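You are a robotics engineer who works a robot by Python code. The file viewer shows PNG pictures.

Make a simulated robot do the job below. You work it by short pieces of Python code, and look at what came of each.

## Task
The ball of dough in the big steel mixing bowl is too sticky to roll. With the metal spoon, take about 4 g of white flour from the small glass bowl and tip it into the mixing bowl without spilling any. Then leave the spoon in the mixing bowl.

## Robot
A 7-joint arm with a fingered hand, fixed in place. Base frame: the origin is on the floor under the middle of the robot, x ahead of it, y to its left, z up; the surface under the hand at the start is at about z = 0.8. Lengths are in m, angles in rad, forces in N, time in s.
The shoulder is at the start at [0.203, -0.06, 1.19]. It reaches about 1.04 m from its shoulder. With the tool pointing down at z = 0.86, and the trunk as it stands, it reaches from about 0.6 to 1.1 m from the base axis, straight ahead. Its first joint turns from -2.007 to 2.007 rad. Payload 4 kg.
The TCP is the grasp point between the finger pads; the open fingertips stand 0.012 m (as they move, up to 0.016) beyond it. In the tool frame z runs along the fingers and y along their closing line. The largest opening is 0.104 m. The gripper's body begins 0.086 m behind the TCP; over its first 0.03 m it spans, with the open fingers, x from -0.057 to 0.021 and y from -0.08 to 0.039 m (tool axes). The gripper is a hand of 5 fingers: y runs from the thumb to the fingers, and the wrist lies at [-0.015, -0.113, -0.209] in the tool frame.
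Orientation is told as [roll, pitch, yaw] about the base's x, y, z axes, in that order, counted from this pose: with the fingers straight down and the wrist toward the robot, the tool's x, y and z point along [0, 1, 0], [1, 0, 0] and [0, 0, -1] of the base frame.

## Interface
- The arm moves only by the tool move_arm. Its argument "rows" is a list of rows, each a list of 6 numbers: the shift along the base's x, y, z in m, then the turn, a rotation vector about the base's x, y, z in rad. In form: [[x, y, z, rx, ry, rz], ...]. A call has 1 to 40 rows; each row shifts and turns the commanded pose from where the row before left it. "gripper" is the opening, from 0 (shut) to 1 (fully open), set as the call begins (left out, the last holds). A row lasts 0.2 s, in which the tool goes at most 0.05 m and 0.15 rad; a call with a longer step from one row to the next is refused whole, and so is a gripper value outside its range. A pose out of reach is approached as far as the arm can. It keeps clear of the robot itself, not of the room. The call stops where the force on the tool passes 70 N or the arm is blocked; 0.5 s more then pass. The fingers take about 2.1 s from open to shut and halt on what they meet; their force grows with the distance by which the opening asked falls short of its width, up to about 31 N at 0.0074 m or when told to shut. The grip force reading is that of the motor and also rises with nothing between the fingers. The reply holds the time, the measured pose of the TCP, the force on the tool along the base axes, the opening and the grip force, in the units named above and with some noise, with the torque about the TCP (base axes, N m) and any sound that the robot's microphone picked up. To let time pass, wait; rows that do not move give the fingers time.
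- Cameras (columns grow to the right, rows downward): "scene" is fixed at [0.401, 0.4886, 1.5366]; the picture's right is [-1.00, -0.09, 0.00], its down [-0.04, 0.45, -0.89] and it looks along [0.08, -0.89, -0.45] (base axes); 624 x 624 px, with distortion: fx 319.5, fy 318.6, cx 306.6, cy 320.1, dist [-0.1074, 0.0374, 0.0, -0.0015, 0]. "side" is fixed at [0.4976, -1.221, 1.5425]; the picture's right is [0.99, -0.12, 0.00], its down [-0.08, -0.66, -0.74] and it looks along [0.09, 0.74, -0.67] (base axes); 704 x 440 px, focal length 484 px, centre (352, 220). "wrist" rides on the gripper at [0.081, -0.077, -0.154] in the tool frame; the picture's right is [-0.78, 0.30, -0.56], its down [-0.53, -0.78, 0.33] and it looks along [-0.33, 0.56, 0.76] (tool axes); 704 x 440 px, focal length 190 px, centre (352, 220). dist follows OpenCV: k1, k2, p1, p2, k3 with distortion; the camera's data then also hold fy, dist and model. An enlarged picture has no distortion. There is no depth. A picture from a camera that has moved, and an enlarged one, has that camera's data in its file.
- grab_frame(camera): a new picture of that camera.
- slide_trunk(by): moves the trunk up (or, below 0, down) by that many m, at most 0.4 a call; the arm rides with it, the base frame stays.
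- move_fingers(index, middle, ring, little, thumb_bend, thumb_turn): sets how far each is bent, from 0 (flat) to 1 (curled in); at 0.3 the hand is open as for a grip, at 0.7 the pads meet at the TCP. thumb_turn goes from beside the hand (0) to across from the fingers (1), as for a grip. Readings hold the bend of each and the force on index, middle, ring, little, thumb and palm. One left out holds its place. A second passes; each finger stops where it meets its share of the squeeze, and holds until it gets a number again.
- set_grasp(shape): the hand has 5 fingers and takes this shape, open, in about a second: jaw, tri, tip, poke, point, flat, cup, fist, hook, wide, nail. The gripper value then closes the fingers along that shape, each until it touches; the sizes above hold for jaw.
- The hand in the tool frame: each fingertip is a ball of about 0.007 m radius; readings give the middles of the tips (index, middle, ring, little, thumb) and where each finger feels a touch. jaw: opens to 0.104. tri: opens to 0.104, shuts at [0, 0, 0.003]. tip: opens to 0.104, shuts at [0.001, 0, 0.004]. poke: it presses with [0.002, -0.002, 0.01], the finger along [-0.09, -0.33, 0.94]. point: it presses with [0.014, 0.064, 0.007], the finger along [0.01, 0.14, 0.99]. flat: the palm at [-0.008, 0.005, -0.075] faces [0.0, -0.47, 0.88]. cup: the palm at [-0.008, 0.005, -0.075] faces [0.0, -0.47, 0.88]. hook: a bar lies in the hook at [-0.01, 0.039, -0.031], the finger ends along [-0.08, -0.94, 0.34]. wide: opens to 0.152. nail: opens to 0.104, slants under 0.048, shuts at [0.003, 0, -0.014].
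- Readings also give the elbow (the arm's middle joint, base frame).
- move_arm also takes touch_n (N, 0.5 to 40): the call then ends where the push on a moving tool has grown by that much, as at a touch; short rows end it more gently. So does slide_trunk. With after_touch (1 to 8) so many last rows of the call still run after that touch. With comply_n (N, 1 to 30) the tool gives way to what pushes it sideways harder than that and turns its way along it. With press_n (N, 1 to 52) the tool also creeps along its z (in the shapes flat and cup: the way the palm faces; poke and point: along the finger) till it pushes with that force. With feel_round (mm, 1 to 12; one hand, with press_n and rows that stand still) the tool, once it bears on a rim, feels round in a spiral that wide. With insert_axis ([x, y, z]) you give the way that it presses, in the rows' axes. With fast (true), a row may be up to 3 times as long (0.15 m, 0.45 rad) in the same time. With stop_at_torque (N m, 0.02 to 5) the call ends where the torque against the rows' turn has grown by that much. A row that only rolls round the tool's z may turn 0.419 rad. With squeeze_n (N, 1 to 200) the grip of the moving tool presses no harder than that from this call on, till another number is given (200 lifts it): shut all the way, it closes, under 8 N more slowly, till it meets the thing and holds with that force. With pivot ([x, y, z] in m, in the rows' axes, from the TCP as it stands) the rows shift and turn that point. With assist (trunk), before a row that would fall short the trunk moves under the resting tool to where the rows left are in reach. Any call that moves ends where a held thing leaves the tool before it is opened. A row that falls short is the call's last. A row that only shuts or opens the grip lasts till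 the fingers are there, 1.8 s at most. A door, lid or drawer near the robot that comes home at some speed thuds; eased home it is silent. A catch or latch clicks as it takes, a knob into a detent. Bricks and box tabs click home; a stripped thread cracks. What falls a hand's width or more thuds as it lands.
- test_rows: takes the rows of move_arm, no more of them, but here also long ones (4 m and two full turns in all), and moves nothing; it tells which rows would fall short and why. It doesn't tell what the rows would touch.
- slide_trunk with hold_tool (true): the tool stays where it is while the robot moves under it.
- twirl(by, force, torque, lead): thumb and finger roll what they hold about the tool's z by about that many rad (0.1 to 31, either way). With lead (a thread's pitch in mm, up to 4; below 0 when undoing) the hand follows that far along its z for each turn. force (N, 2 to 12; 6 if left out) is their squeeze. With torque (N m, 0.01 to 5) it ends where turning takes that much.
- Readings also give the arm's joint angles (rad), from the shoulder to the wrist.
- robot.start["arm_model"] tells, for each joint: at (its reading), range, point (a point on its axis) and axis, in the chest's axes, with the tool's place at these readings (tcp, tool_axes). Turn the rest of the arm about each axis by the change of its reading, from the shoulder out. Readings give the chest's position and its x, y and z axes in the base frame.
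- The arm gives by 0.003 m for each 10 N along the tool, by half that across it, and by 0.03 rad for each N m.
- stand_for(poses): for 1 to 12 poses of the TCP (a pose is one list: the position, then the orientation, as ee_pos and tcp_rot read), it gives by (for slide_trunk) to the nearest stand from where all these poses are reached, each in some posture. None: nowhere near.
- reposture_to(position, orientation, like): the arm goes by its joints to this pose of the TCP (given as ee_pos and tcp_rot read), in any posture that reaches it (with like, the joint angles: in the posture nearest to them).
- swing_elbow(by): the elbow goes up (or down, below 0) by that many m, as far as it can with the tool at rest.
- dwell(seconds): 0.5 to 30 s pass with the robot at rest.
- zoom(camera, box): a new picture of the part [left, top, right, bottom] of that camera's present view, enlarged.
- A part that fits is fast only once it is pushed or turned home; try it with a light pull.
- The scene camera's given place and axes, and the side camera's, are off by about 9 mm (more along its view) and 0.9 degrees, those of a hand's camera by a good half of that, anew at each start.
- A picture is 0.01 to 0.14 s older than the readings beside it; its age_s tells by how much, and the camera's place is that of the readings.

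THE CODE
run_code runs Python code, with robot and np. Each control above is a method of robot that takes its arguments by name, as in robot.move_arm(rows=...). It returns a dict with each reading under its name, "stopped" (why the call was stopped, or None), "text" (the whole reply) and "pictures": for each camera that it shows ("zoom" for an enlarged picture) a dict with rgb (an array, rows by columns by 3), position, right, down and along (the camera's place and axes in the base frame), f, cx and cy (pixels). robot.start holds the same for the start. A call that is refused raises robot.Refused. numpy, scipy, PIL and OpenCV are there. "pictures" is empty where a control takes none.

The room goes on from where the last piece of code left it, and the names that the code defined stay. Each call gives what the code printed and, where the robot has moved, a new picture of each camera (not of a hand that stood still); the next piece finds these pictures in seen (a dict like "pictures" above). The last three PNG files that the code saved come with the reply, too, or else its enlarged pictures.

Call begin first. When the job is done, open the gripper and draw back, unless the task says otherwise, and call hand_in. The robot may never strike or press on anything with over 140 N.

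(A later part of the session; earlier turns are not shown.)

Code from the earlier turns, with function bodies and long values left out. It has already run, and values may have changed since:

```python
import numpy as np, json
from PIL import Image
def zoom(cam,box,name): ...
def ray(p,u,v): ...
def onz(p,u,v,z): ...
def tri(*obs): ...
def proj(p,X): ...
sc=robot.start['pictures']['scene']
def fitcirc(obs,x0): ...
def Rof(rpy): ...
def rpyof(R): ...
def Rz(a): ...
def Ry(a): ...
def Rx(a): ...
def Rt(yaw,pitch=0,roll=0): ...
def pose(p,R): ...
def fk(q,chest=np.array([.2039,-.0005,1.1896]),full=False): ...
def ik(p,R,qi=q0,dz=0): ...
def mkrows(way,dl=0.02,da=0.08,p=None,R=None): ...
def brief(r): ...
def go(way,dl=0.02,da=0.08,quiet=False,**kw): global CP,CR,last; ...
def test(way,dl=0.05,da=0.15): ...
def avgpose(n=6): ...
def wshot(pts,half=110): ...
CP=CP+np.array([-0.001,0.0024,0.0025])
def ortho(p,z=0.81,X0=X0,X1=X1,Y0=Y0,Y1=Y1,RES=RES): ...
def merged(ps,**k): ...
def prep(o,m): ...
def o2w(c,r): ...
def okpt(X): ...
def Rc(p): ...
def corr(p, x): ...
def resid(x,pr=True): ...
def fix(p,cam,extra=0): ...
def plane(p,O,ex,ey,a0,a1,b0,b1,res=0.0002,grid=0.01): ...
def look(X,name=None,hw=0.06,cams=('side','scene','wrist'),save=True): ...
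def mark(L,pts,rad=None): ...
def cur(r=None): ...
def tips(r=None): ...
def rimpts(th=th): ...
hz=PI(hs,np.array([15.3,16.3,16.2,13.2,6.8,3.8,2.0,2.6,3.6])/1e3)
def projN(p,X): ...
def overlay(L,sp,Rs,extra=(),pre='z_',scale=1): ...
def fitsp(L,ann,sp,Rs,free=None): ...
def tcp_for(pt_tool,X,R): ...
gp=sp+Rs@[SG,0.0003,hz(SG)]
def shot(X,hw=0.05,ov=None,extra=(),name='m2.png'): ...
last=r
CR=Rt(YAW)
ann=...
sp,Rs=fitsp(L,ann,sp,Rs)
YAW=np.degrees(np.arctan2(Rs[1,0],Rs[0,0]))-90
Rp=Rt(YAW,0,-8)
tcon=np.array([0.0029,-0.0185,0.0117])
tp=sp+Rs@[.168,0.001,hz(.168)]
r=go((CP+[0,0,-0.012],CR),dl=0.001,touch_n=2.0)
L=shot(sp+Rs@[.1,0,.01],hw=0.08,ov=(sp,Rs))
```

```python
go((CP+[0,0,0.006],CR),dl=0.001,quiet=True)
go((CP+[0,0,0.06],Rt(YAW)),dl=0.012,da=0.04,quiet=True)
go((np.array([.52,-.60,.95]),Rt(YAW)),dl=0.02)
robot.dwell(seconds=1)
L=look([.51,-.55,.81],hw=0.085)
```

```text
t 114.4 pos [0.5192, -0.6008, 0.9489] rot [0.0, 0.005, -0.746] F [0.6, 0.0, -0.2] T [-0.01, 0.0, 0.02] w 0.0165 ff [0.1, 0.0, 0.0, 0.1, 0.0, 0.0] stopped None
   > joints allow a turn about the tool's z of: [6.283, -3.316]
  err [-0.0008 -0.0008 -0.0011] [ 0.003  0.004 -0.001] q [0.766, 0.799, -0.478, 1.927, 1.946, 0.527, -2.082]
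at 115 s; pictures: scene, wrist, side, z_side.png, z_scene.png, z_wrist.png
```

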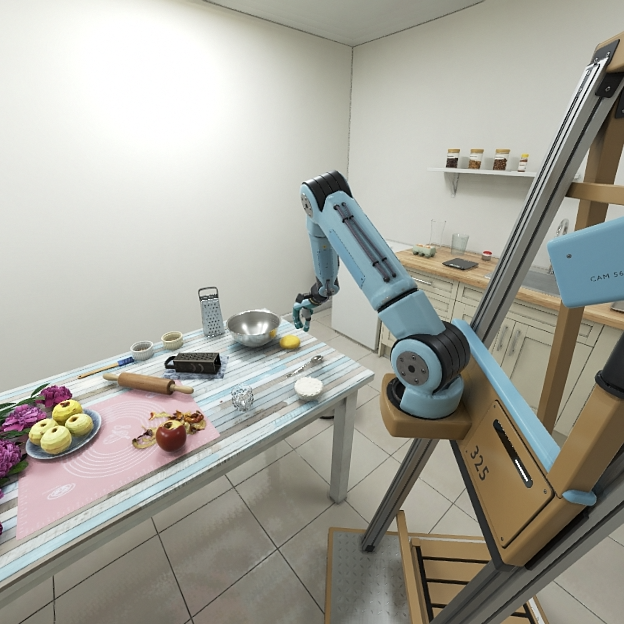

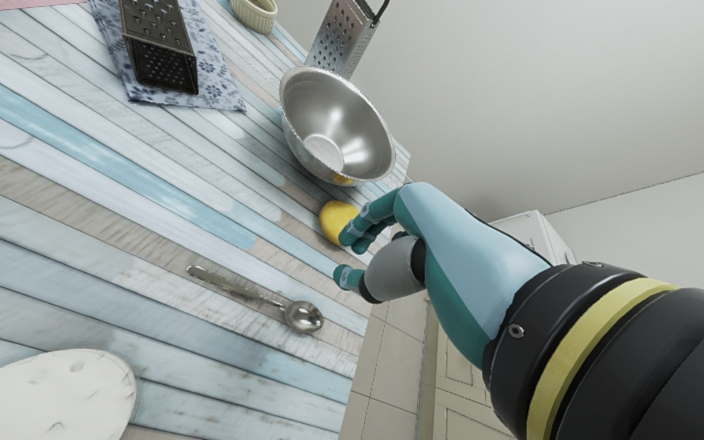

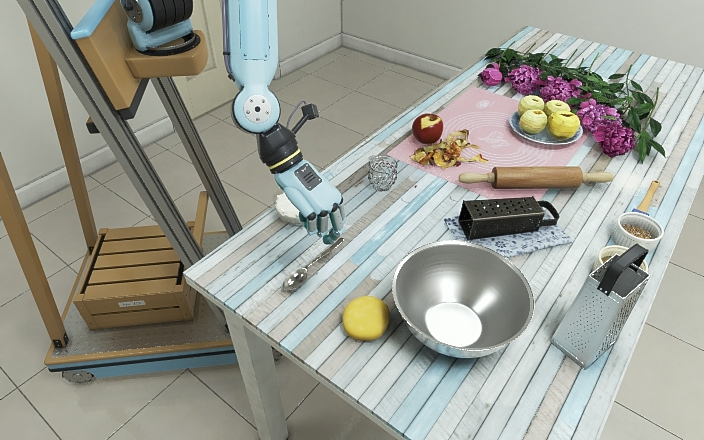

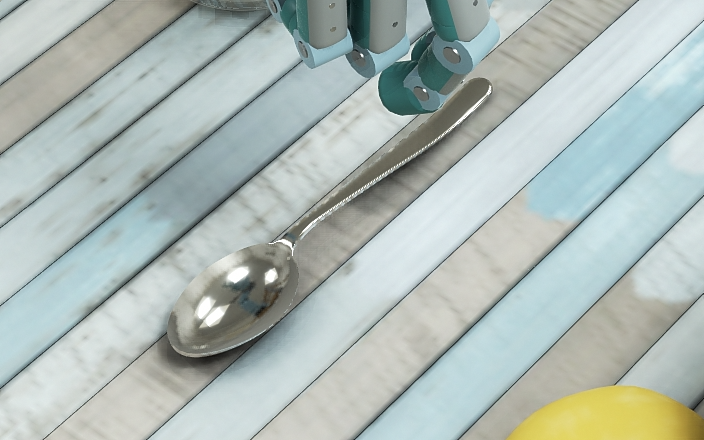

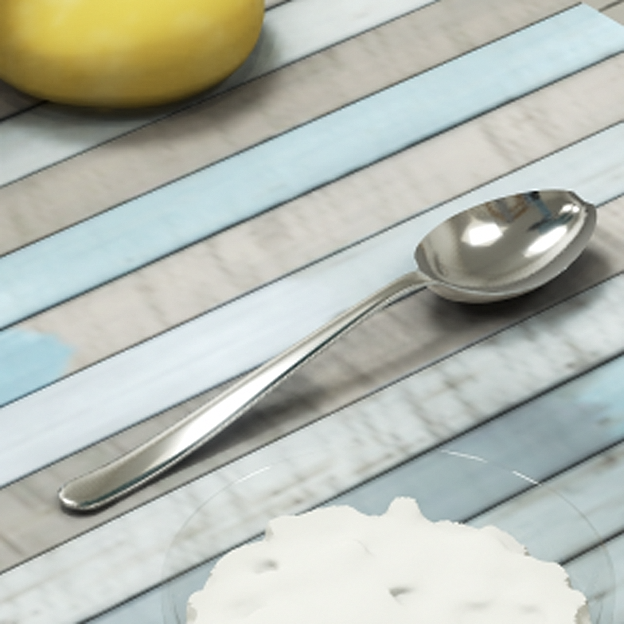

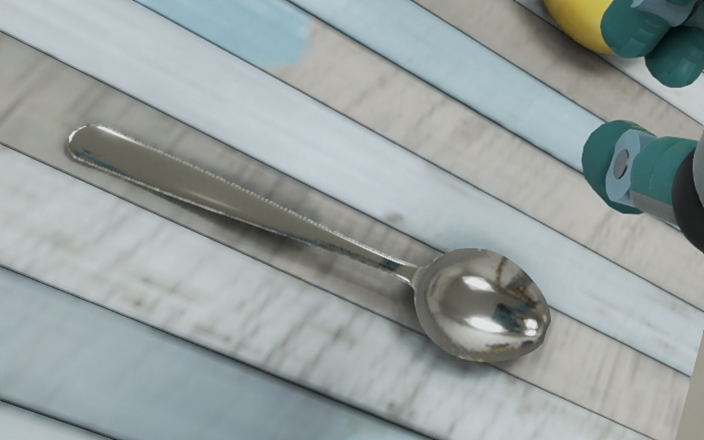

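```python
ann={'side':dict(tip=(171,344),neck=(287,243),end=(487,81),rim=[(177,301),(208,267),(255,245),(298,275),(278,319),(240,344),(200,356)],han=[(400,133),(460,122),(400,165)]),
'scene':dict(tip=(591,204),neck=(420,274),end=(59,497),rim=[(418,247),(452,216),(510,194),(560,190),(580,239),(530,278),(480,292),(445,287)],han=[(250,373),(150,441),(250,403),(150,475)]),
'wrist':dict(tip=(547,326),neck=(414,277),end=(68,140),rim=[(440,256),(475,249),(520,270),(545,300),(505,361),(460,357),(424,328)],han=[(200,169),(300,219),(180,202),(290,238)])}
sp,Rs=fitsp(L,ann,sp,Rs)
YAW=np.degrees(np.arctan2(Rs[1,0],Rs[0,0]))-90
SG=0.116
gp=sp+Rs@[SG,0,hz(SG)];print(gp)
def servo(p,R,n=3,tol=0.0006,dl=0.002):
    for i in range(n):
        e=np.array(p)-np.array(last['ee_pos'])
        if np.abs(e).max()<tol: break
        go((CP+0.8*e,R),dl=dl,quiet=True)
    brief(last)
R=Rt(YAW)
go((np.array([gp[0],gp[1],.87]),R),dl=0.015,quiet=True)
go((np.array([gp[0],gp[1],.826]),R),dl=0.006,quiet=True)
servo([gp[0],gp[1],.826],R)
go((CP+[0,0,-0.010],R),dl=0.002)
servo([gp[0],gp[1],.8135],R,dl=0.001)
print((tips()-sp)@Rs, tips()[:,2])
L=shot(gp+[-.012,-.012,0.005],ov=(sp,Rs))
```

```text
rms mm 0.85 origin [ 0.4417 -0.6106  0.8021] yaw,pitch,roll [47.4942  0.2597 -0.6989]
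[ 0.52   -0.5249  0.8113]
t 119.8 pos [0.5198, -0.5249, 0.8263] rot [0.0, 0.005, -0.747] F [0.2, 0.4, -0.4] T [0.02, 0.02, -0.02] w 0.0165 ff [0.0, 0.0, 0.0, 0.1, 0.1, 0.0] stopped None
   > joints allow a turn about the tool's z of: [6.109, -3.665]
t 121.3 pos [0.5194, -0.5242, 0.8152] rot [0.0, 0.005, -0.746] F [-0.4, 0.1, 0.0] T [0.02, 0.0, 0.01] w 0.0165 ff [0.1, 0.1, 0.0, 0.0, 0.1, 0.0] stopped None
   > joints allow a turn about the tool's z of: [6.109, -3.665]
  err [-0.      0.0001 -0.0006] [ 0.003  0.004 -0.004] q [0.623, 1.075, -0.515, 2.053, 2.48, 0.756, -2.45]
t 122.6 pos [0.5203, -0.5251, 0.8136] rot [0.0, 0.005, -0.747] F [0.0, -0.8, 0.7] T [0.01, -0.02, -0.03] w 0.0165 ff [0.0, 0.0, 0.0, 0.0, 0.0, 0.1] stopped None
   > joints allow a turn about the tool's z of: [6.109, -3.665]
[[ 0.1248 -0.0163  0.0077]
 [ 0.1083 -0.0147  0.0069]
 [ 0.0909  0.0062  0.0678]
 [ 0.0798  0.0065  0.0736]
 [ 0.116   0.0163  0.0097]] [0.8094 0.8086 0.8693 0.8752 0.811 ]
at 123 s; pictures: scene, wrist, side, m2.png
```

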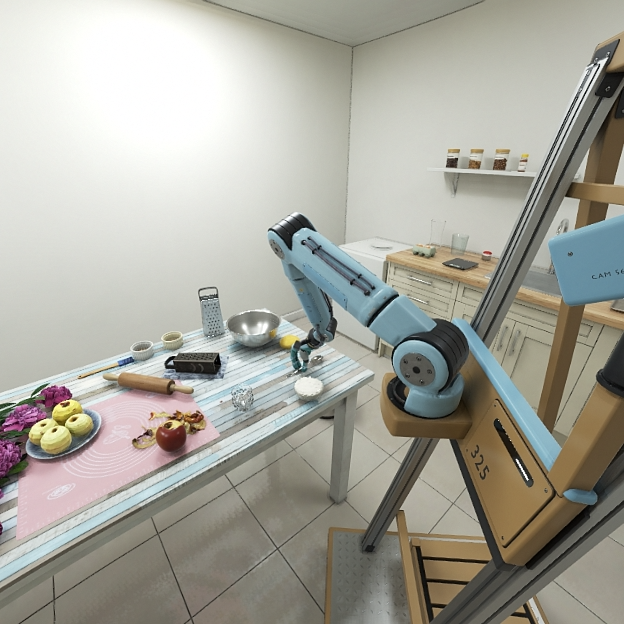

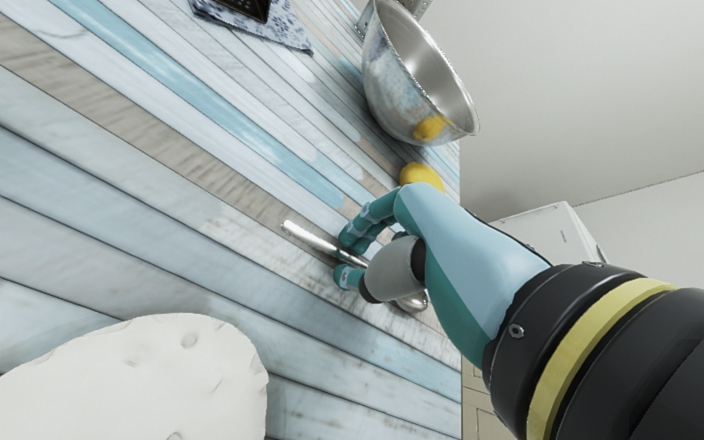

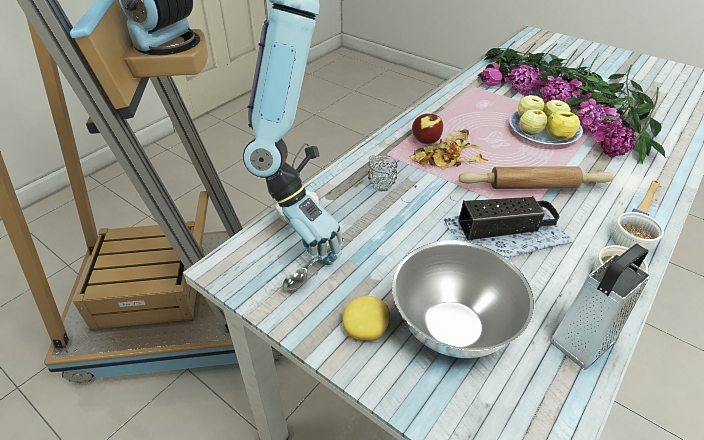

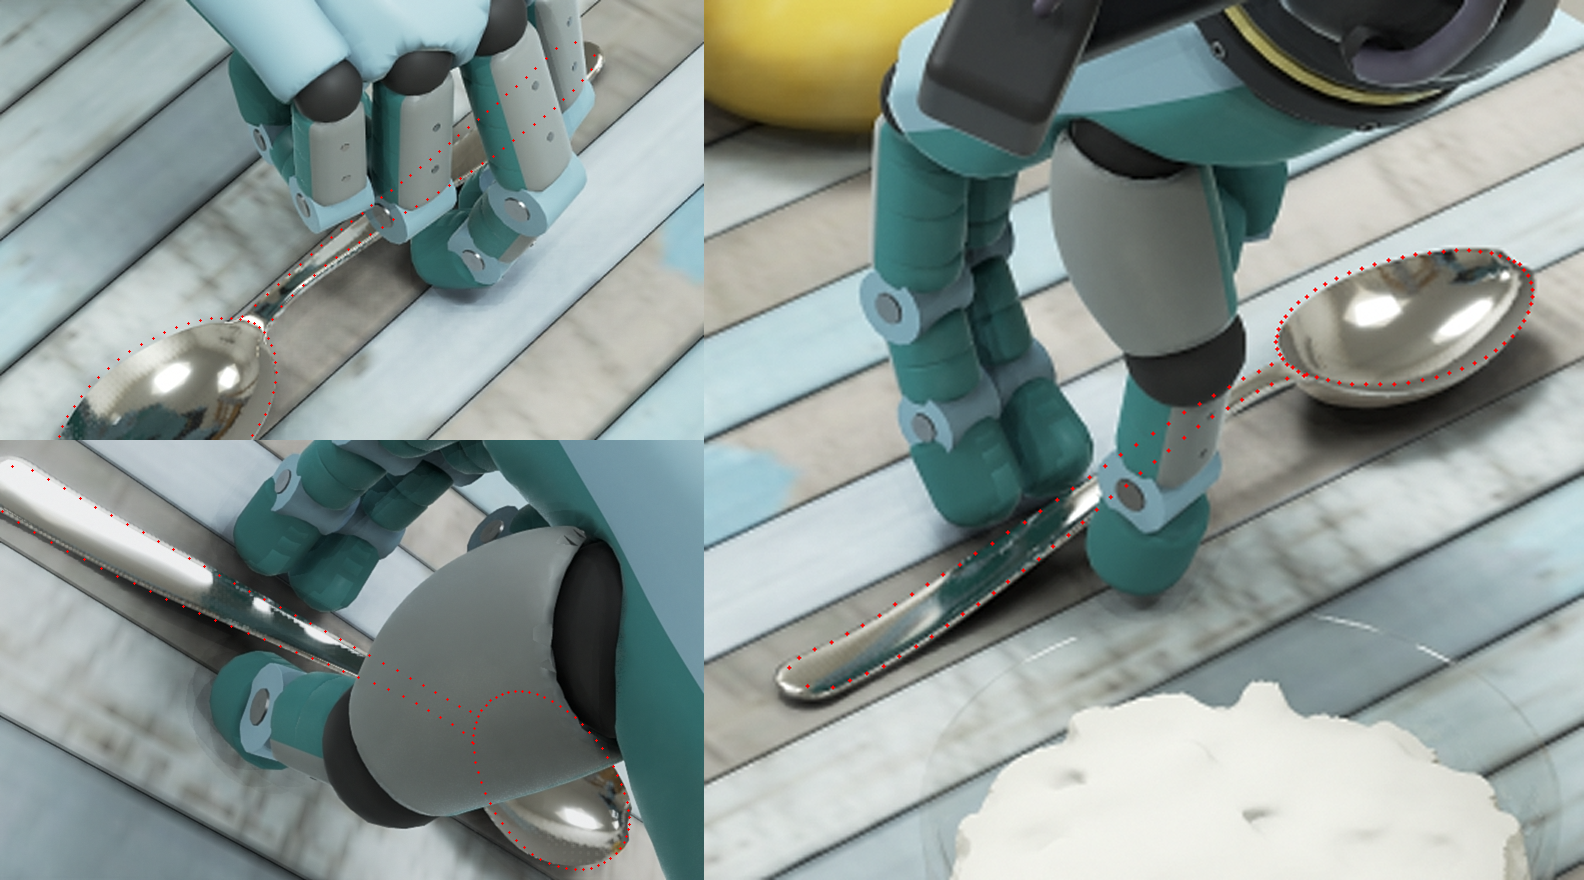

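```python
go((CP+[0,0,-0.0009],R),dl=0.001)
r=go((CP,R))
r=robot.move_arm(rows=[[0]*6]*6,gripper=0,squeeze_n=7);last=r;print(r['text'])
r=robot.dwell(seconds=2);last=r;print(r['text'])
```

```text
t 122.8 pos [0.5203, -0.525, 0.8137] rot [0.0, 0.005, -0.747] F [0.2, 0.1, -0.1] T [0.01, -0.01, 0.05] w 0.0165 ff [0.0, 0.1, 0.0, 0.1, 0.0, 0.0] stopped None
   > joints allow a turn about the tool's z of: [6.109, -3.665]
  err [-0.0009 -0.      0.0003] [ 0.003  0.004 -0.005] q [0.623, 1.077, -0.515, 2.051, 2.48, 0.756, -2.449]
t 123.3 pos [0.5209, -0.5252, 0.8138] rot [0.0, 0.005, -0.747] F [0.11, -0.37, -0.23] T [0.02, 0.02, 0.0] w 0.0165 ff [0.0, 0.1, 0.1, 0.0, 0.1, 0.1] stopped None
   > joints allow a turn about the tool's z of: [6.109, -3.665]
  err [-0.0003 -0.0002  0.0004] [ 0.003  0.004 -0.005] q [0.621, 1.08, -0.515, 2.049, 2.484, 0.757, -2.449]
time: 125.1
ee_pos: [0.5198, -0.525, 0.8143]
tcp_rot: [0.0, 0.005, -0.747]
contact_force: [0.9, 0.5, 1.6]
mean force: [0.0, -0.11, 1.67]
wrist_torque: [0.02, 0.0, -0.02]
grip_width: 0.0019
grasp_force: 7.6
shape: tri
bend: [0.68, 0.69, 1.0, 1.0, 0.69, 1.0]
finger forces: [4.8, 2.4, 0.0, 0.1, 7.4, 0.0]
fingertips: [[0.0082, 0.0081, 0.0047], [-0.0088, 0.0079, 0.0032], [-0.0255, -0.0063, -0.0624], [-0.0364, -0.0072, -0.0691], [-0.0004, -0.0107, 0.0031]]
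touch: [[0.0089, 0.0022, 0.0064], [-0.0091, 0.003, 0.0038], -, -, [0.0003, -0.0063, 0.0052]]
joint angles: [0.623, 1.079, -0.515, 2.049, 2.48, 0.756, -2.447]
elbow: [0.5081, -0.3044, 1.3608]
joints allow a turn about the tool's z of: [6.109, -3.665]
trunk travel left (down, up): [-0.725, 0.185]
chest position: [0.2041, -0.0008, 1.189]
chest axes: [[1.0, 0.0, -0.0008], [0.0, 1.0, 0.0009], [0.0008, -0.0009, 1.0]]
time: 127.1
ee_pos: [0.5198, -0.525, 0.8143]
tcp_rot: [0.0, 0.005, -0.747]
contact_force: [0.2, 0.3, 1.7]
mean force: [-0.1, 0.09, 2.6]
wrist_torque: [0.04, -0.03, 0.01]
grip_width: 0.0018
grasp_force: 7.0
shape: tri
bend: [0.68, 0.69, 1.0, 1.0, 0.69, 1.0]
finger forces: [4.9, 2.4, 0.0, 0.1, 7.5, 0.1]
fingertips: [[0.0082, 0.0081, 0.0047], [-0.0088, 0.0079, 0.0032], [-0.0248, -0.0047, -0.0654], [-0.0369, -0.0061, -0.0698], [-0.0004, -0.0107, 0.0031]]
touch: [[0.0088, 0.003, 0.0067], [-0.0094, 0.0028, 0.0047], -, -, [0.0005, -0.0063, 0.0052]]
joint angles: [0.623, 1.079, -0.515, 2.049, 2.48, 0.756, -2.447]
elbow: [0.5081, -0.3044, 1.3608]
trunk travel left (down, up): [-0.725, 0.185]
chest position: [0.2041, -0.0008, 1.189]
chest axes: [[1.0, 0.0, -0.0008], [0.0, 1.0, 0.0009], [0.0008, -0.0009, 1.0]]
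at 127 s; pictures: scene, wrist, side
```

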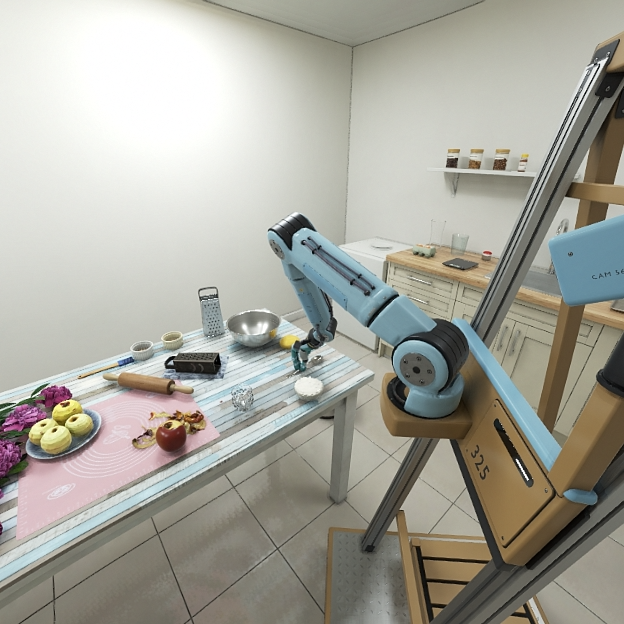

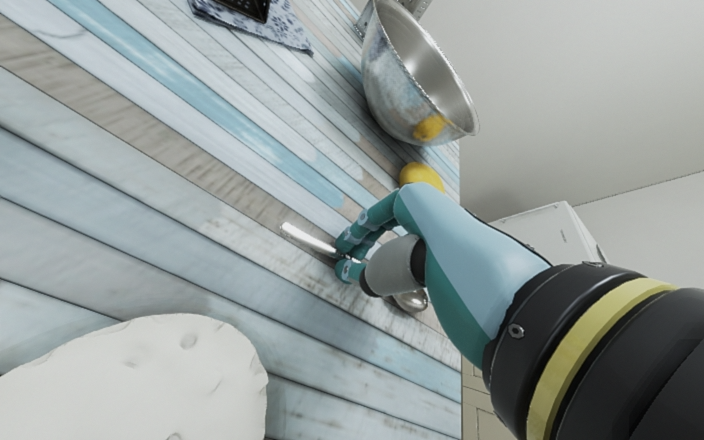

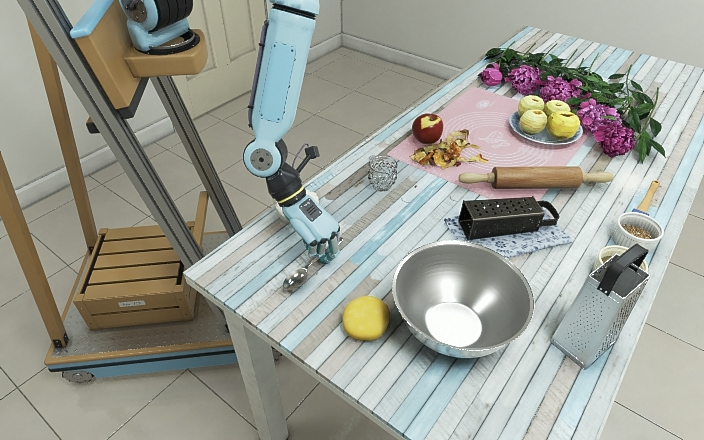

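```python
def tl(r):
    t=[l for l in r['text'].split('\n') if l.startswith('touch')]
    f=np.array(r['fingertips'])[[0,1,4]][:,1:].ravel()
    print(r['time'],'z',r['ee_pos'][2],'F',r.get('mean force',r['contact_force']),'ff',[r['finger forces'][i] for i in (0,1,4)],t,f,r['stopped'])
for i in range(5):
    r=go((CP+[0,0,0.002],R),dl=0.001,quiet=True);tl(r)
    if r['stopped']: break
for i in range(3):
    r=robot.dwell(seconds=2);last=r;tl(r)
L=shot(gp+[-.02,-.02,0.01],hw=0.065,ov=(sp+[0,0,r['ee_pos'][2]-.8143],Rs))
```

```text
127.6 z 0.8146 F [-0.6, 0.4, 0.3] ff [4.4, 2.4, 6.9] ['touch: [[0.0087, 0.0034, 0.0066], [-0.0092, 0.0027, 0.0036], -, -, [-0.0008, -0.0056, 0.0043]]'] [ 0.0081  0.0047  0.0079  0.0032 -0.0107  0.0031] None
128.6 z 0.8185 F [1.1, -0.7, 3.8] ff [2.9, 0.8, 3.5] ['touch: [[0.0083, 0.0004, 0.0074], [-0.0091, 0.001, 0.0061], -, -, [0.0, -0.0028, 0.0069]]'] [ 0.0049  0.0035  0.0061  0.0031 -0.006   0.0015] None
129.2 z 0.819 F [1.5, -0.3, 2.3] ff [2.7, 0.5, 2.9] ['touch: [[0.0079, 0.0014, 0.0066], [-0.0084, 0.0013, 0.0057], -, -, [-0.0008, -0.0043, 0.007]]'] [ 0.0038  0.0036  0.0061  0.0031 -0.006   0.002 ] None
t 130.4 pos [0.5201, -0.5255, 0.8213] rot [0.0, 0.005, -0.747] F [0.1, -0.1, 0.4] T [-0.02, 0.0, -0.01] w 0.0 ff [0.0, 0.0, 0.1, 0.0, 0.0, 0.0] stopped stopped in row 2: the held thing left the tool; the commanded pose is now the measured one
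   > joints allow a turn about the tool's z of: [6.109, -3.665]
   > stopped in row 2: the held thing left the tool; the commanded pose is now the measured one
130.4 z 0.8213 F [0.1, -0.1, 0.4] ff [0.0, 0.0, 0.0] [] [ 0.003   0.0035  0.0033  0.0035 -0.0042  0.0011] stopped in row 2: the held thing left the tool; the commanded pose is now the measured one
132.4 z 0.8213 F [0.12, 0.19, 0.31] ff [0.0, 0.1, 0.0] [] [ 0.003   0.0035  0.004   0.0026 -0.0042  0.0011] None
134.4 z 0.8213 F [0.03, 0.06, 0.42] ff [0.1, 0.0, 0.1] [] [ 0.003   0.0035  0.004   0.0026 -0.0042  0.0011] None
136.4 z 0.8213 F [-0.22, -0.05, 0.47] ff [0.0, 0.0, 0.0] [] [ 0.003   0.0035  0.004   0.0026 -0.0042  0.0011] None
at 136 s; pictures: scene, wrist, side, m2.png
```

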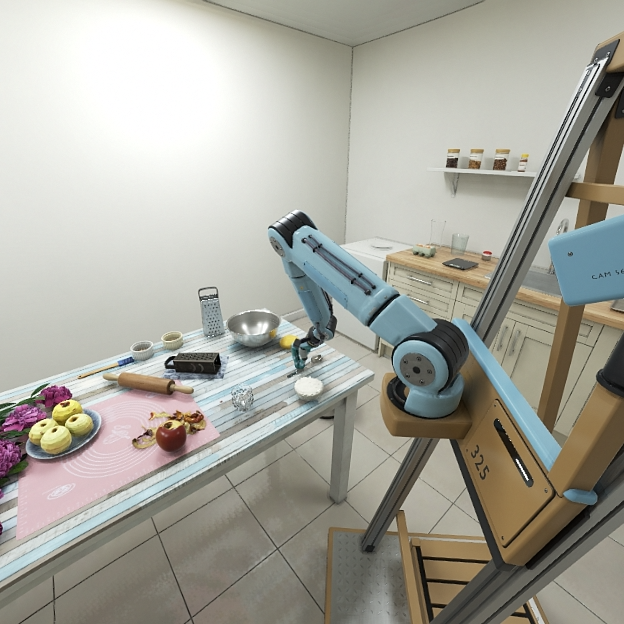

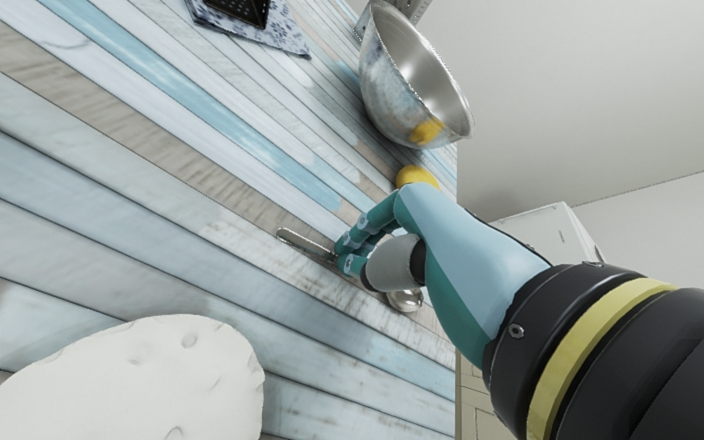

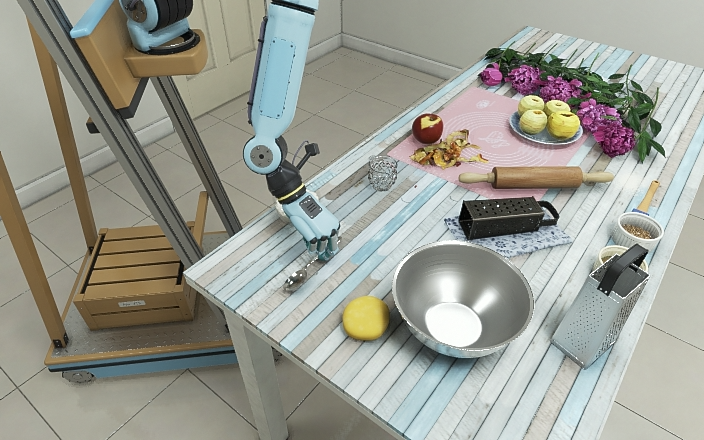

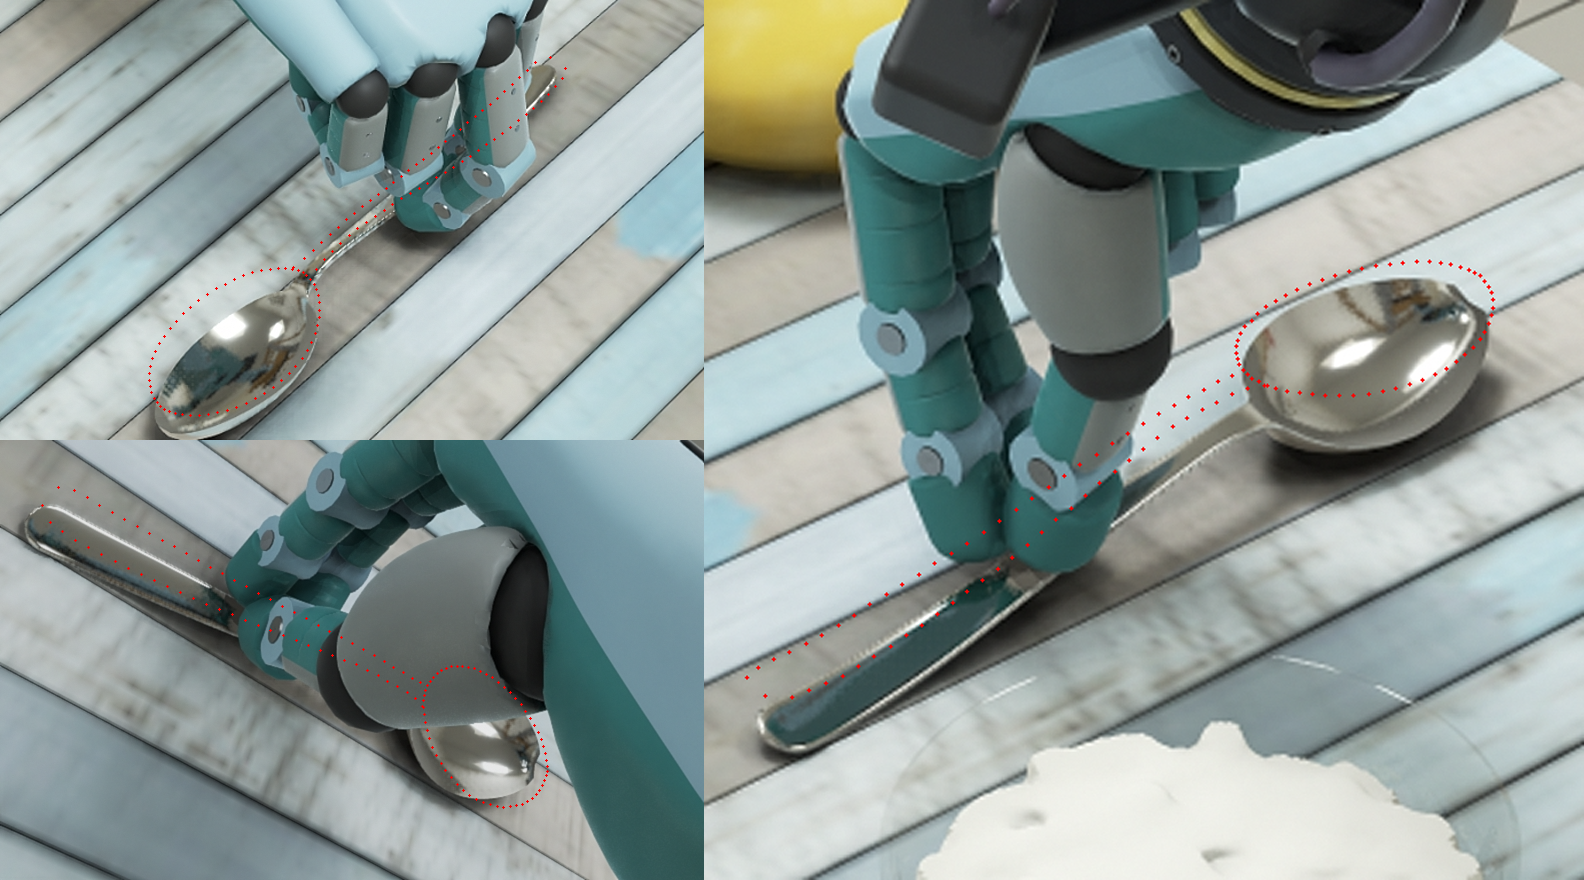

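```python
CR=Rt(YAW)
go((CP+[0,0,0.02],CR),dl=0.004,quiet=True)
go((CP+[0,0,0.08],CR),dl=0.02,gripper=0.16,quiet=True)
pv=np.array([.64,-.42,1.02]); dv=fix(sc,'scene')['position']-pv; dv/=np.linalg.norm(dv)
Rv=Rt(np.degrees(np.arctan2(dv[1],dv[0]))-90,np.degrees(np.arcsin(dv[2]))); print(Rv@[1,0,0],dv)
test((pv,Rv)); go((pv,Rv),dl=0.025,da=0.08)
def prof():
    p,R=cur(); L=look(p+R@[0,0,-.01],hw=0.04,cams=('scene',),save=False)
    return plane(L['scene'],p+R@[0.004,0,0],-R[:,1],-R[:,2],-.036,.036,-.02,.045,res=0.00018,grid=0.005)
ims=[]
for g in (0.16,0.08,0.0):
    last=robot.move_arm(rows=[[0]*6]*3,gripper=g); print('tri',g,last['grip_width'],last['fingertips'],last['bend']); ims.append(prof())
last=robot.set_grasp(shape='nail')
for g in (0.46,0.3,0.2,0.14,0.08,0.0):
    last=robot.move_arm(rows=[[0]*6]*3,gripper=g); print('nail',g,last['grip_width'],last['fingertips'],last['bend']); ims.append(prof())
Image.fromarray(np.vstack([np.hstack(ims[i:i+3]) for i in (0,3,6)])).save('m.png')
```

```text
[-0.2254  0.846   0.4832] [-0.2254  0.846   0.4832]
every row is in reach
fingertips at the last pose, as now bent (base frame): [[0.653, -0.406, 1.02], [0.657, -0.421, 1.012], [0.647, -0.469, 1.056], [0.649, -0.482, 1.056], [0.625, -0.422, 1.017]]
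t 142.4 pos [0.6418, -0.4196, 1.0209] rot [0.506, 0.009, 0.254] F [-0.4, 0.1, 0.5] T [0.0, -0.02, 0.03] w 0.0146 ff [0.0, 0.0, 0.0, 0.0, 0.0, 0.0] stopped None
   > joints allow a turn about the tool's z of: [3.491, -1.571]
  err [0.0018 0.0004 0.0009] [-0.001  0.009 -0.006] q [0.737, 0.834, -0.312, 1.611, 1.07, 1.267, -1.7]
tri 0.16 0.0146 [[0.009, 0.0147, 0.0042], [-0.0074, 0.0153, 0.0038], [-0.0255, -0.0072, -0.0563], [-0.036, -0.0077, -0.0617], [0.0004, -0.0161, 0.0028]] [0.64, 0.64, 0.95, 0.96, 0.65, 1.0]
tri 0.08 0.0084 [[0.0084, 0.0111, 0.004], [-0.0089, 0.0106, 0.0035], [-0.0245, -0.0074, -0.0549], [-0.036, -0.0077, -0.0617], [-0.0007, -0.0117, 0.0036]] [0.66, 0.67, 0.95, 0.96, 0.67, 1.0]
tri 0.0 0.0 [[0.0097, 0.0033, 0.0035], [-0.0096, 0.0029, 0.003], [-0.025, -0.0067, -0.062], [-0.036, -0.0067, -0.0667], [-0.0001, -0.0045, 0.0028]] [0.7, 0.71, 0.99, 1.0, 0.7, 1.0]
nail 0.46 0.0485 [[0.0008, 0.0315, -0.0143], [-0.0093, -0.0028, -0.0468], [-0.0252, -0.007, -0.0545], [-0.036, -0.0084, -0.062], [0.001, -0.0309, -0.014]] [0.6, 0.93, 0.95, 0.97, 0.38, 1.0]
nail 0.3 0.032 [[0.0016, 0.0225, -0.0136], [-0.0093, -0.0028, -0.0468], [-0.0252, -0.007, -0.0545], [-0.036, -0.0084, -0.062], [0.0019, -0.0221, -0.0146]] [0.7, 0.93, 0.95, 0.97, 0.5, 1.0]
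nail 0.2 0.0206 [[0.0024, 0.0188, -0.0147], [-0.0088, -0.0038, -0.0476], [-0.0252, -0.007, -0.0545], [-0.0361, -0.0085, -0.0611], [0.0021, -0.0181, -0.0156]] [0.72, 0.93, 0.95, 0.96, 0.5, 1.0]
nail 0.14 0.0151 [[0.0032, 0.0157, -0.0145], [-0.0088, -0.0038, -0.0476], [-0.0236, -0.0072, -0.0547], [-0.036, -0.0081, -0.0629], [0.0022, -0.0153, -0.0149]] [0.73, 0.93, 0.95, 0.96, 0.5, 1.0]
nail 0.08 0.009 [[0.0036, 0.0113, -0.0142], [-0.0088, -0.0038, -0.0476], [-0.025, -0.0065, -0.0556], [-0.036, -0.0081, -0.0629], [0.003, -0.0116, -0.015]] [0.74, 0.93, 0.95, 0.96, 0.5, 1.0]
nail 0.0 0.0 [[0.0051, 0.0036, -0.0139], [-0.0079, -0.0039, -0.0544], [-0.0257, -0.0077, -0.0622], [-0.0359, -0.0067, -0.0671], [0.0031, -0.0068, -0.0155]] [0.77, 0.97, 0.99, 1.0, 0.5, 1.0]
at 157 s; pictures: scene, wrist, side, m.png
```

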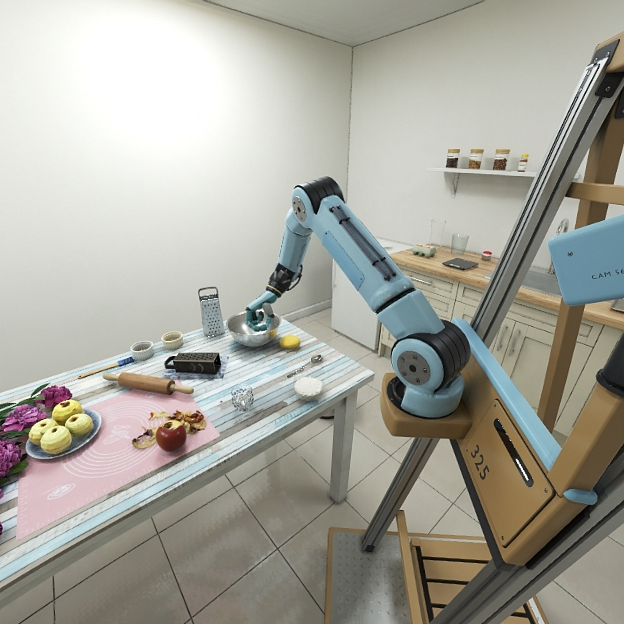

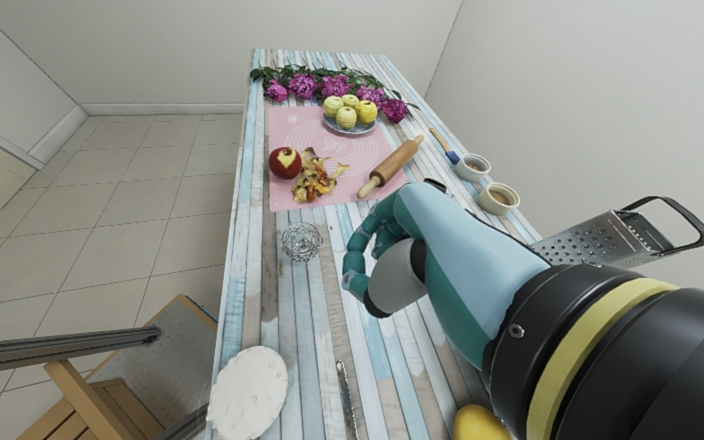

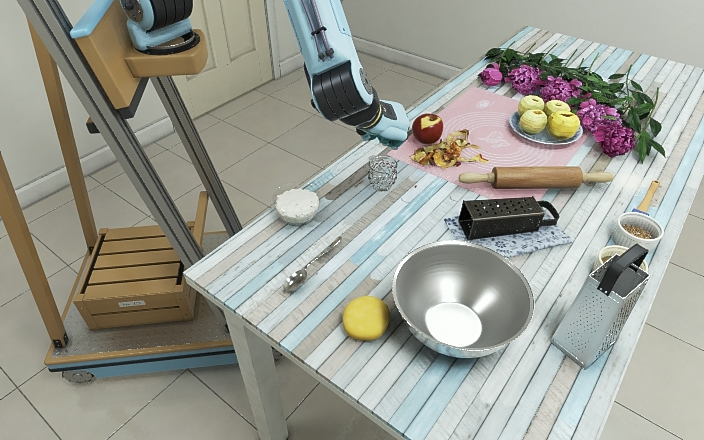

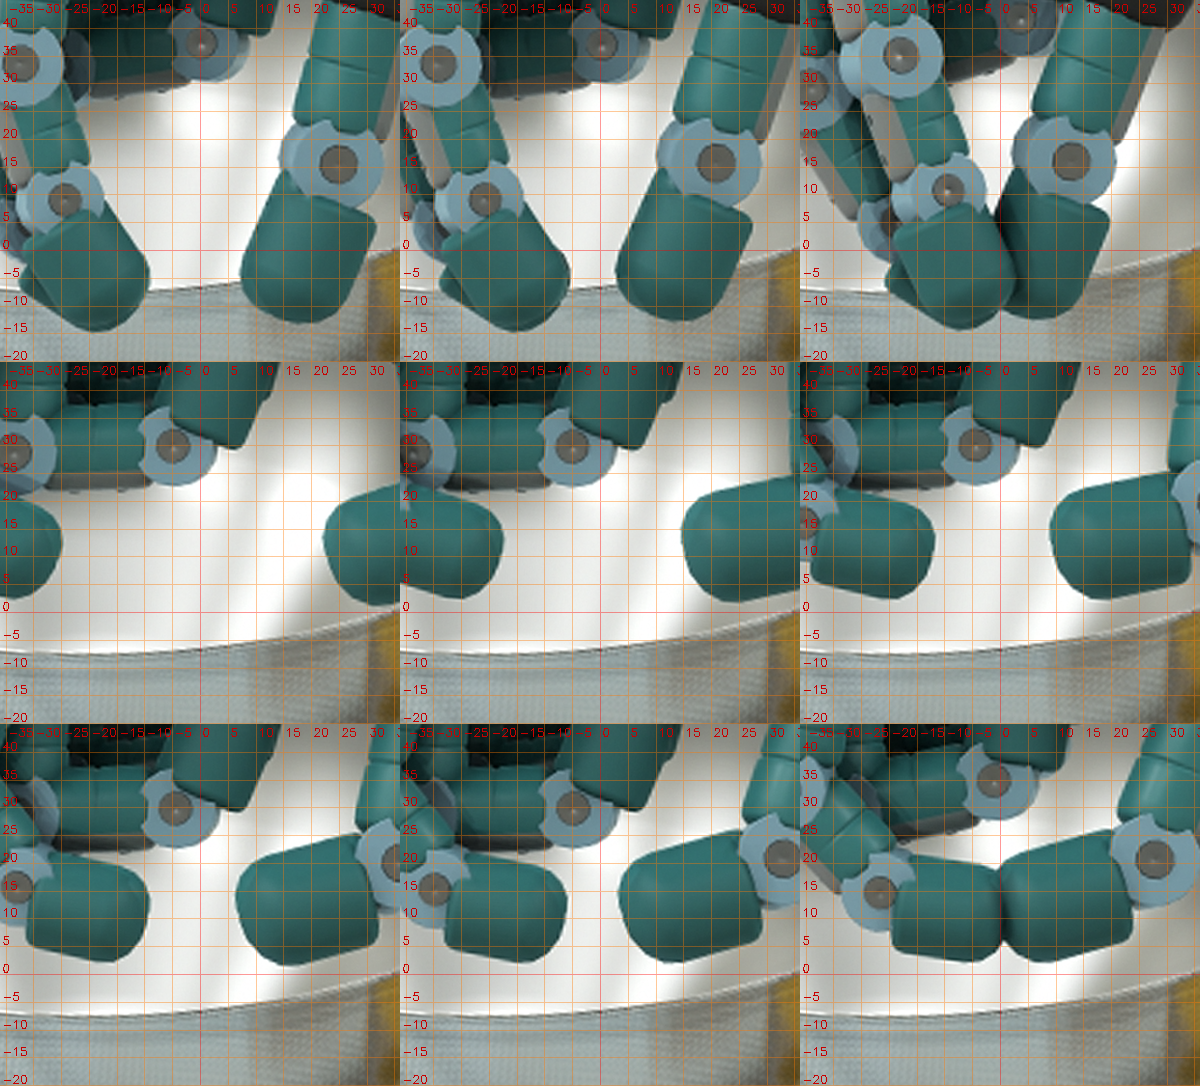

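```python
last=robot.move_arm(rows=[[0]*6]*2,gripper=0.4)
last=robot.set_grasp(shape='tri')
last=robot.move_arm(rows=[[0]*6]*2,gripper=0.16)
VIEW=np.array([.52,-.60,.955])
test((VIEW,Rt(YAW)));go((VIEW,Rt(YAW)),dl=0.025)
robot.dwell(seconds=1)
L=look([.51,-.55,.81],hw=0.085)
```

```text
every row is in reach
fingertips at the last pose, as now bent (base frame): [[0.539, -0.605, 0.952], [0.526, -0.617, 0.952], [0.499, -0.614, 1.011], [0.49, -0.621, 1.018], [0.51, -0.589, 0.953]]
t 164.4 pos [0.5199, -0.6021, 0.9571] rot [0.0, 0.003, -0.744] F [0.1, 0.6, 0.1] T [-0.02, 0.01, 0.03] w 0.0166 ff [0.0, 0.0, 0.0, 0.0, 0.0, 0.1] stopped None
   > joints allow a turn about the tool's z of: [6.283, -3.316]
  err [-0.0001 -0.0021  0.0021] [ 0.002  0.002 -0.002] q [0.778, 0.787, -0.463, 1.922, 1.92, 0.511, -2.066]
at 165 s; pictures: scene, wrist, side, z_side.png, z_scene.png, z_wrist.png
```

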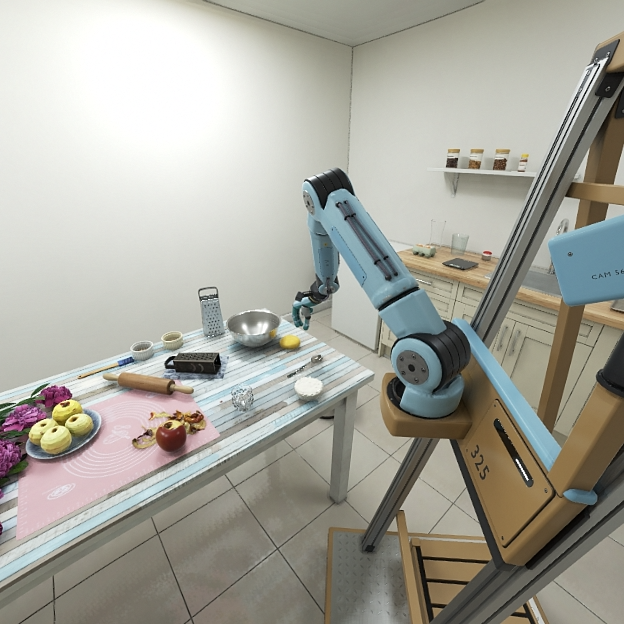

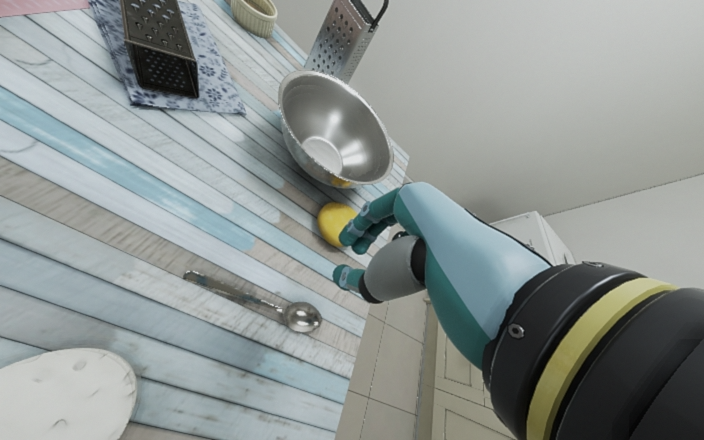

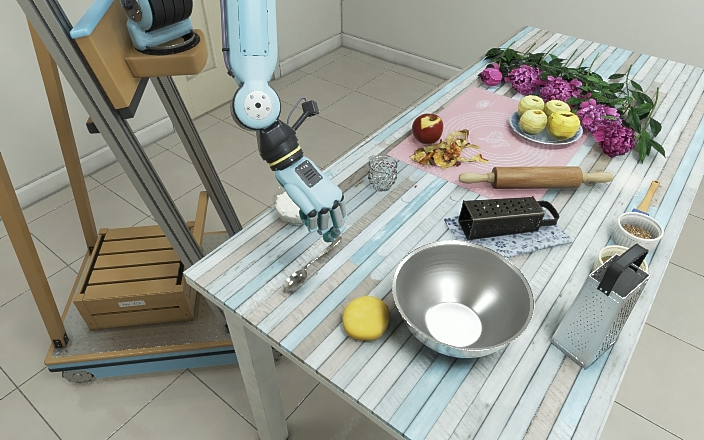

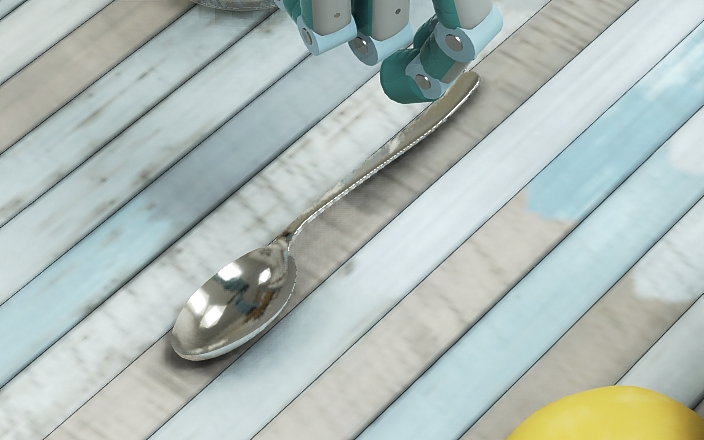

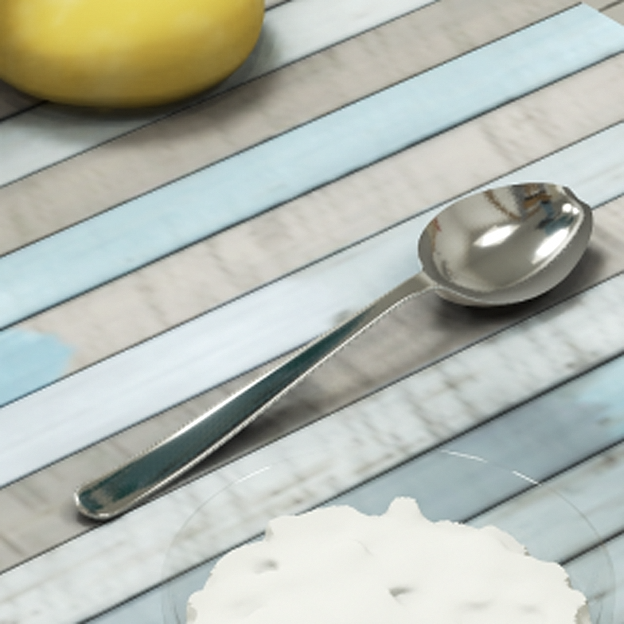

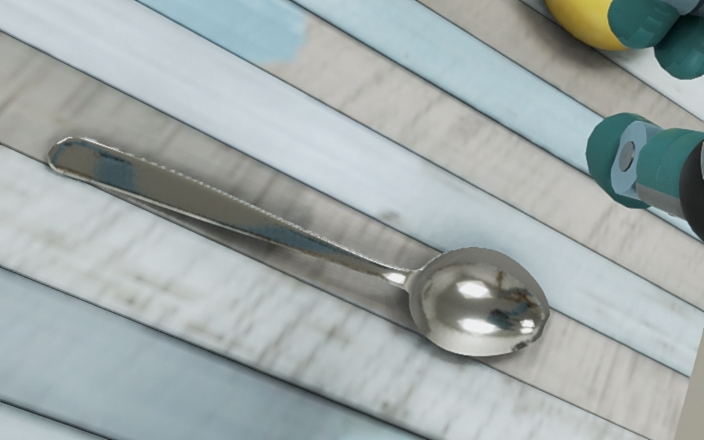

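```python
ann={'side':dict(tip=(175,349),neck=(283,243),end=(474,74),rim=[(181,310),(210,276),(250,251),(294,275),(275,315),(240,341),(200,355)],han=[(400,135),(450,115),(400,154)]),
'scene':dict(tip=(584,202),neck=(423,281),end=(77,503),rim=[(420,245),(448,207),(500,185),(550,183),(583,243),(535,283),(485,295),(445,291)],han=[(250,381),(150,450),(250,420),(150,490)]),
'wrist':dict(tip=(547,317),neck=(408,282),end=(49,153),rim=[(435,257),(470,248),(515,262),(543,290),(505,353),(455,351),(420,328)],han=[(200,176),(300,226),(180,211),(290,247)])}
sp,Rs=fitsp(L,ann,sp,Rs)
def level():
    global YAW
    YAW=np.degrees(np.arctan2(Rs[1,0],Rs[0,0]))-90
    Rp=Rt(YAW,0,-8); tp=sp+Rs@[.168,0.0,hz(.168)]
    go((tcp_for(tcon,[tp[0],tp[1],0.87],Rp),Rp),dl=0.02,quiet=True)
    go((tcp_for(tcon,[tp[0],tp[1],0.811],Rp),Rp),dl=0.008,quiet=True)
    r=go((CP+[0,0,-0.013],CR),dl=0.001,touch_n=2.0)
    go((CP+[0,0,0.006],CR),dl=0.001,quiet=True)
    go((CP+[0,0,0.06],Rt(YAW)),dl=0.012,da=0.04,quiet=True)
    go((VIEW,Rt(YAW)),dl=0.02)
    robot.dwell(seconds=1)
level()
L=look([.51,-.55,.81],hw=0.085)
```

```text
rms mm 0.89 origin [ 0.4461 -0.6135  0.8021] yaw,pitch,roll [ 50.326    0.2176 -13.9236]
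t 172.3 pos [0.564, -0.4968, 0.8172] rot [0.004, -0.13, -0.696] F [-0.4, 0.3, 0.5] T [0.0, 0.01, -0.02] w 0.0166 ff [0.1, 0.0, 0.1, 0.0, 1.0, 0.0] stopped stopped in row 11: the force on the tool changed by as much as was asked; the commanded pose now lies on the row's line, as far along as the tool got
   > touch: [-, -, -, -, [0.0044, -0.0189, 0.0115]]
   > joints allow a turn about the tool's z of: [0.175, -3.84]
   > stopped in row 11: the force on the tool changed by as much as was asked; the commanded pose now lies on the row's line, as far along as the tool got
t 177.6 pos [0.5209, -0.6004, 0.9567] rot [-0.006, -0.006, -0.697] F [0.5, -0.3, -0.3] T [0.01, 0.01, 0.03] w 0.0173 ff [0.0, 0.1, 0.1, 0.1, 0.0, 0.0] stopped None
   > joints allow a turn about the tool's z of: [6.283, -3.316]
  err [ 0.0009 -0.0004  0.0017] [-0.008 -0.001 -0.005] q [0.791, 0.785, -0.452, 1.923, 1.92, 0.534, -2.117]
at 179 s; pictures: scene, wrist, side, z_side.png, z_scene.png, z_wrist.png
```

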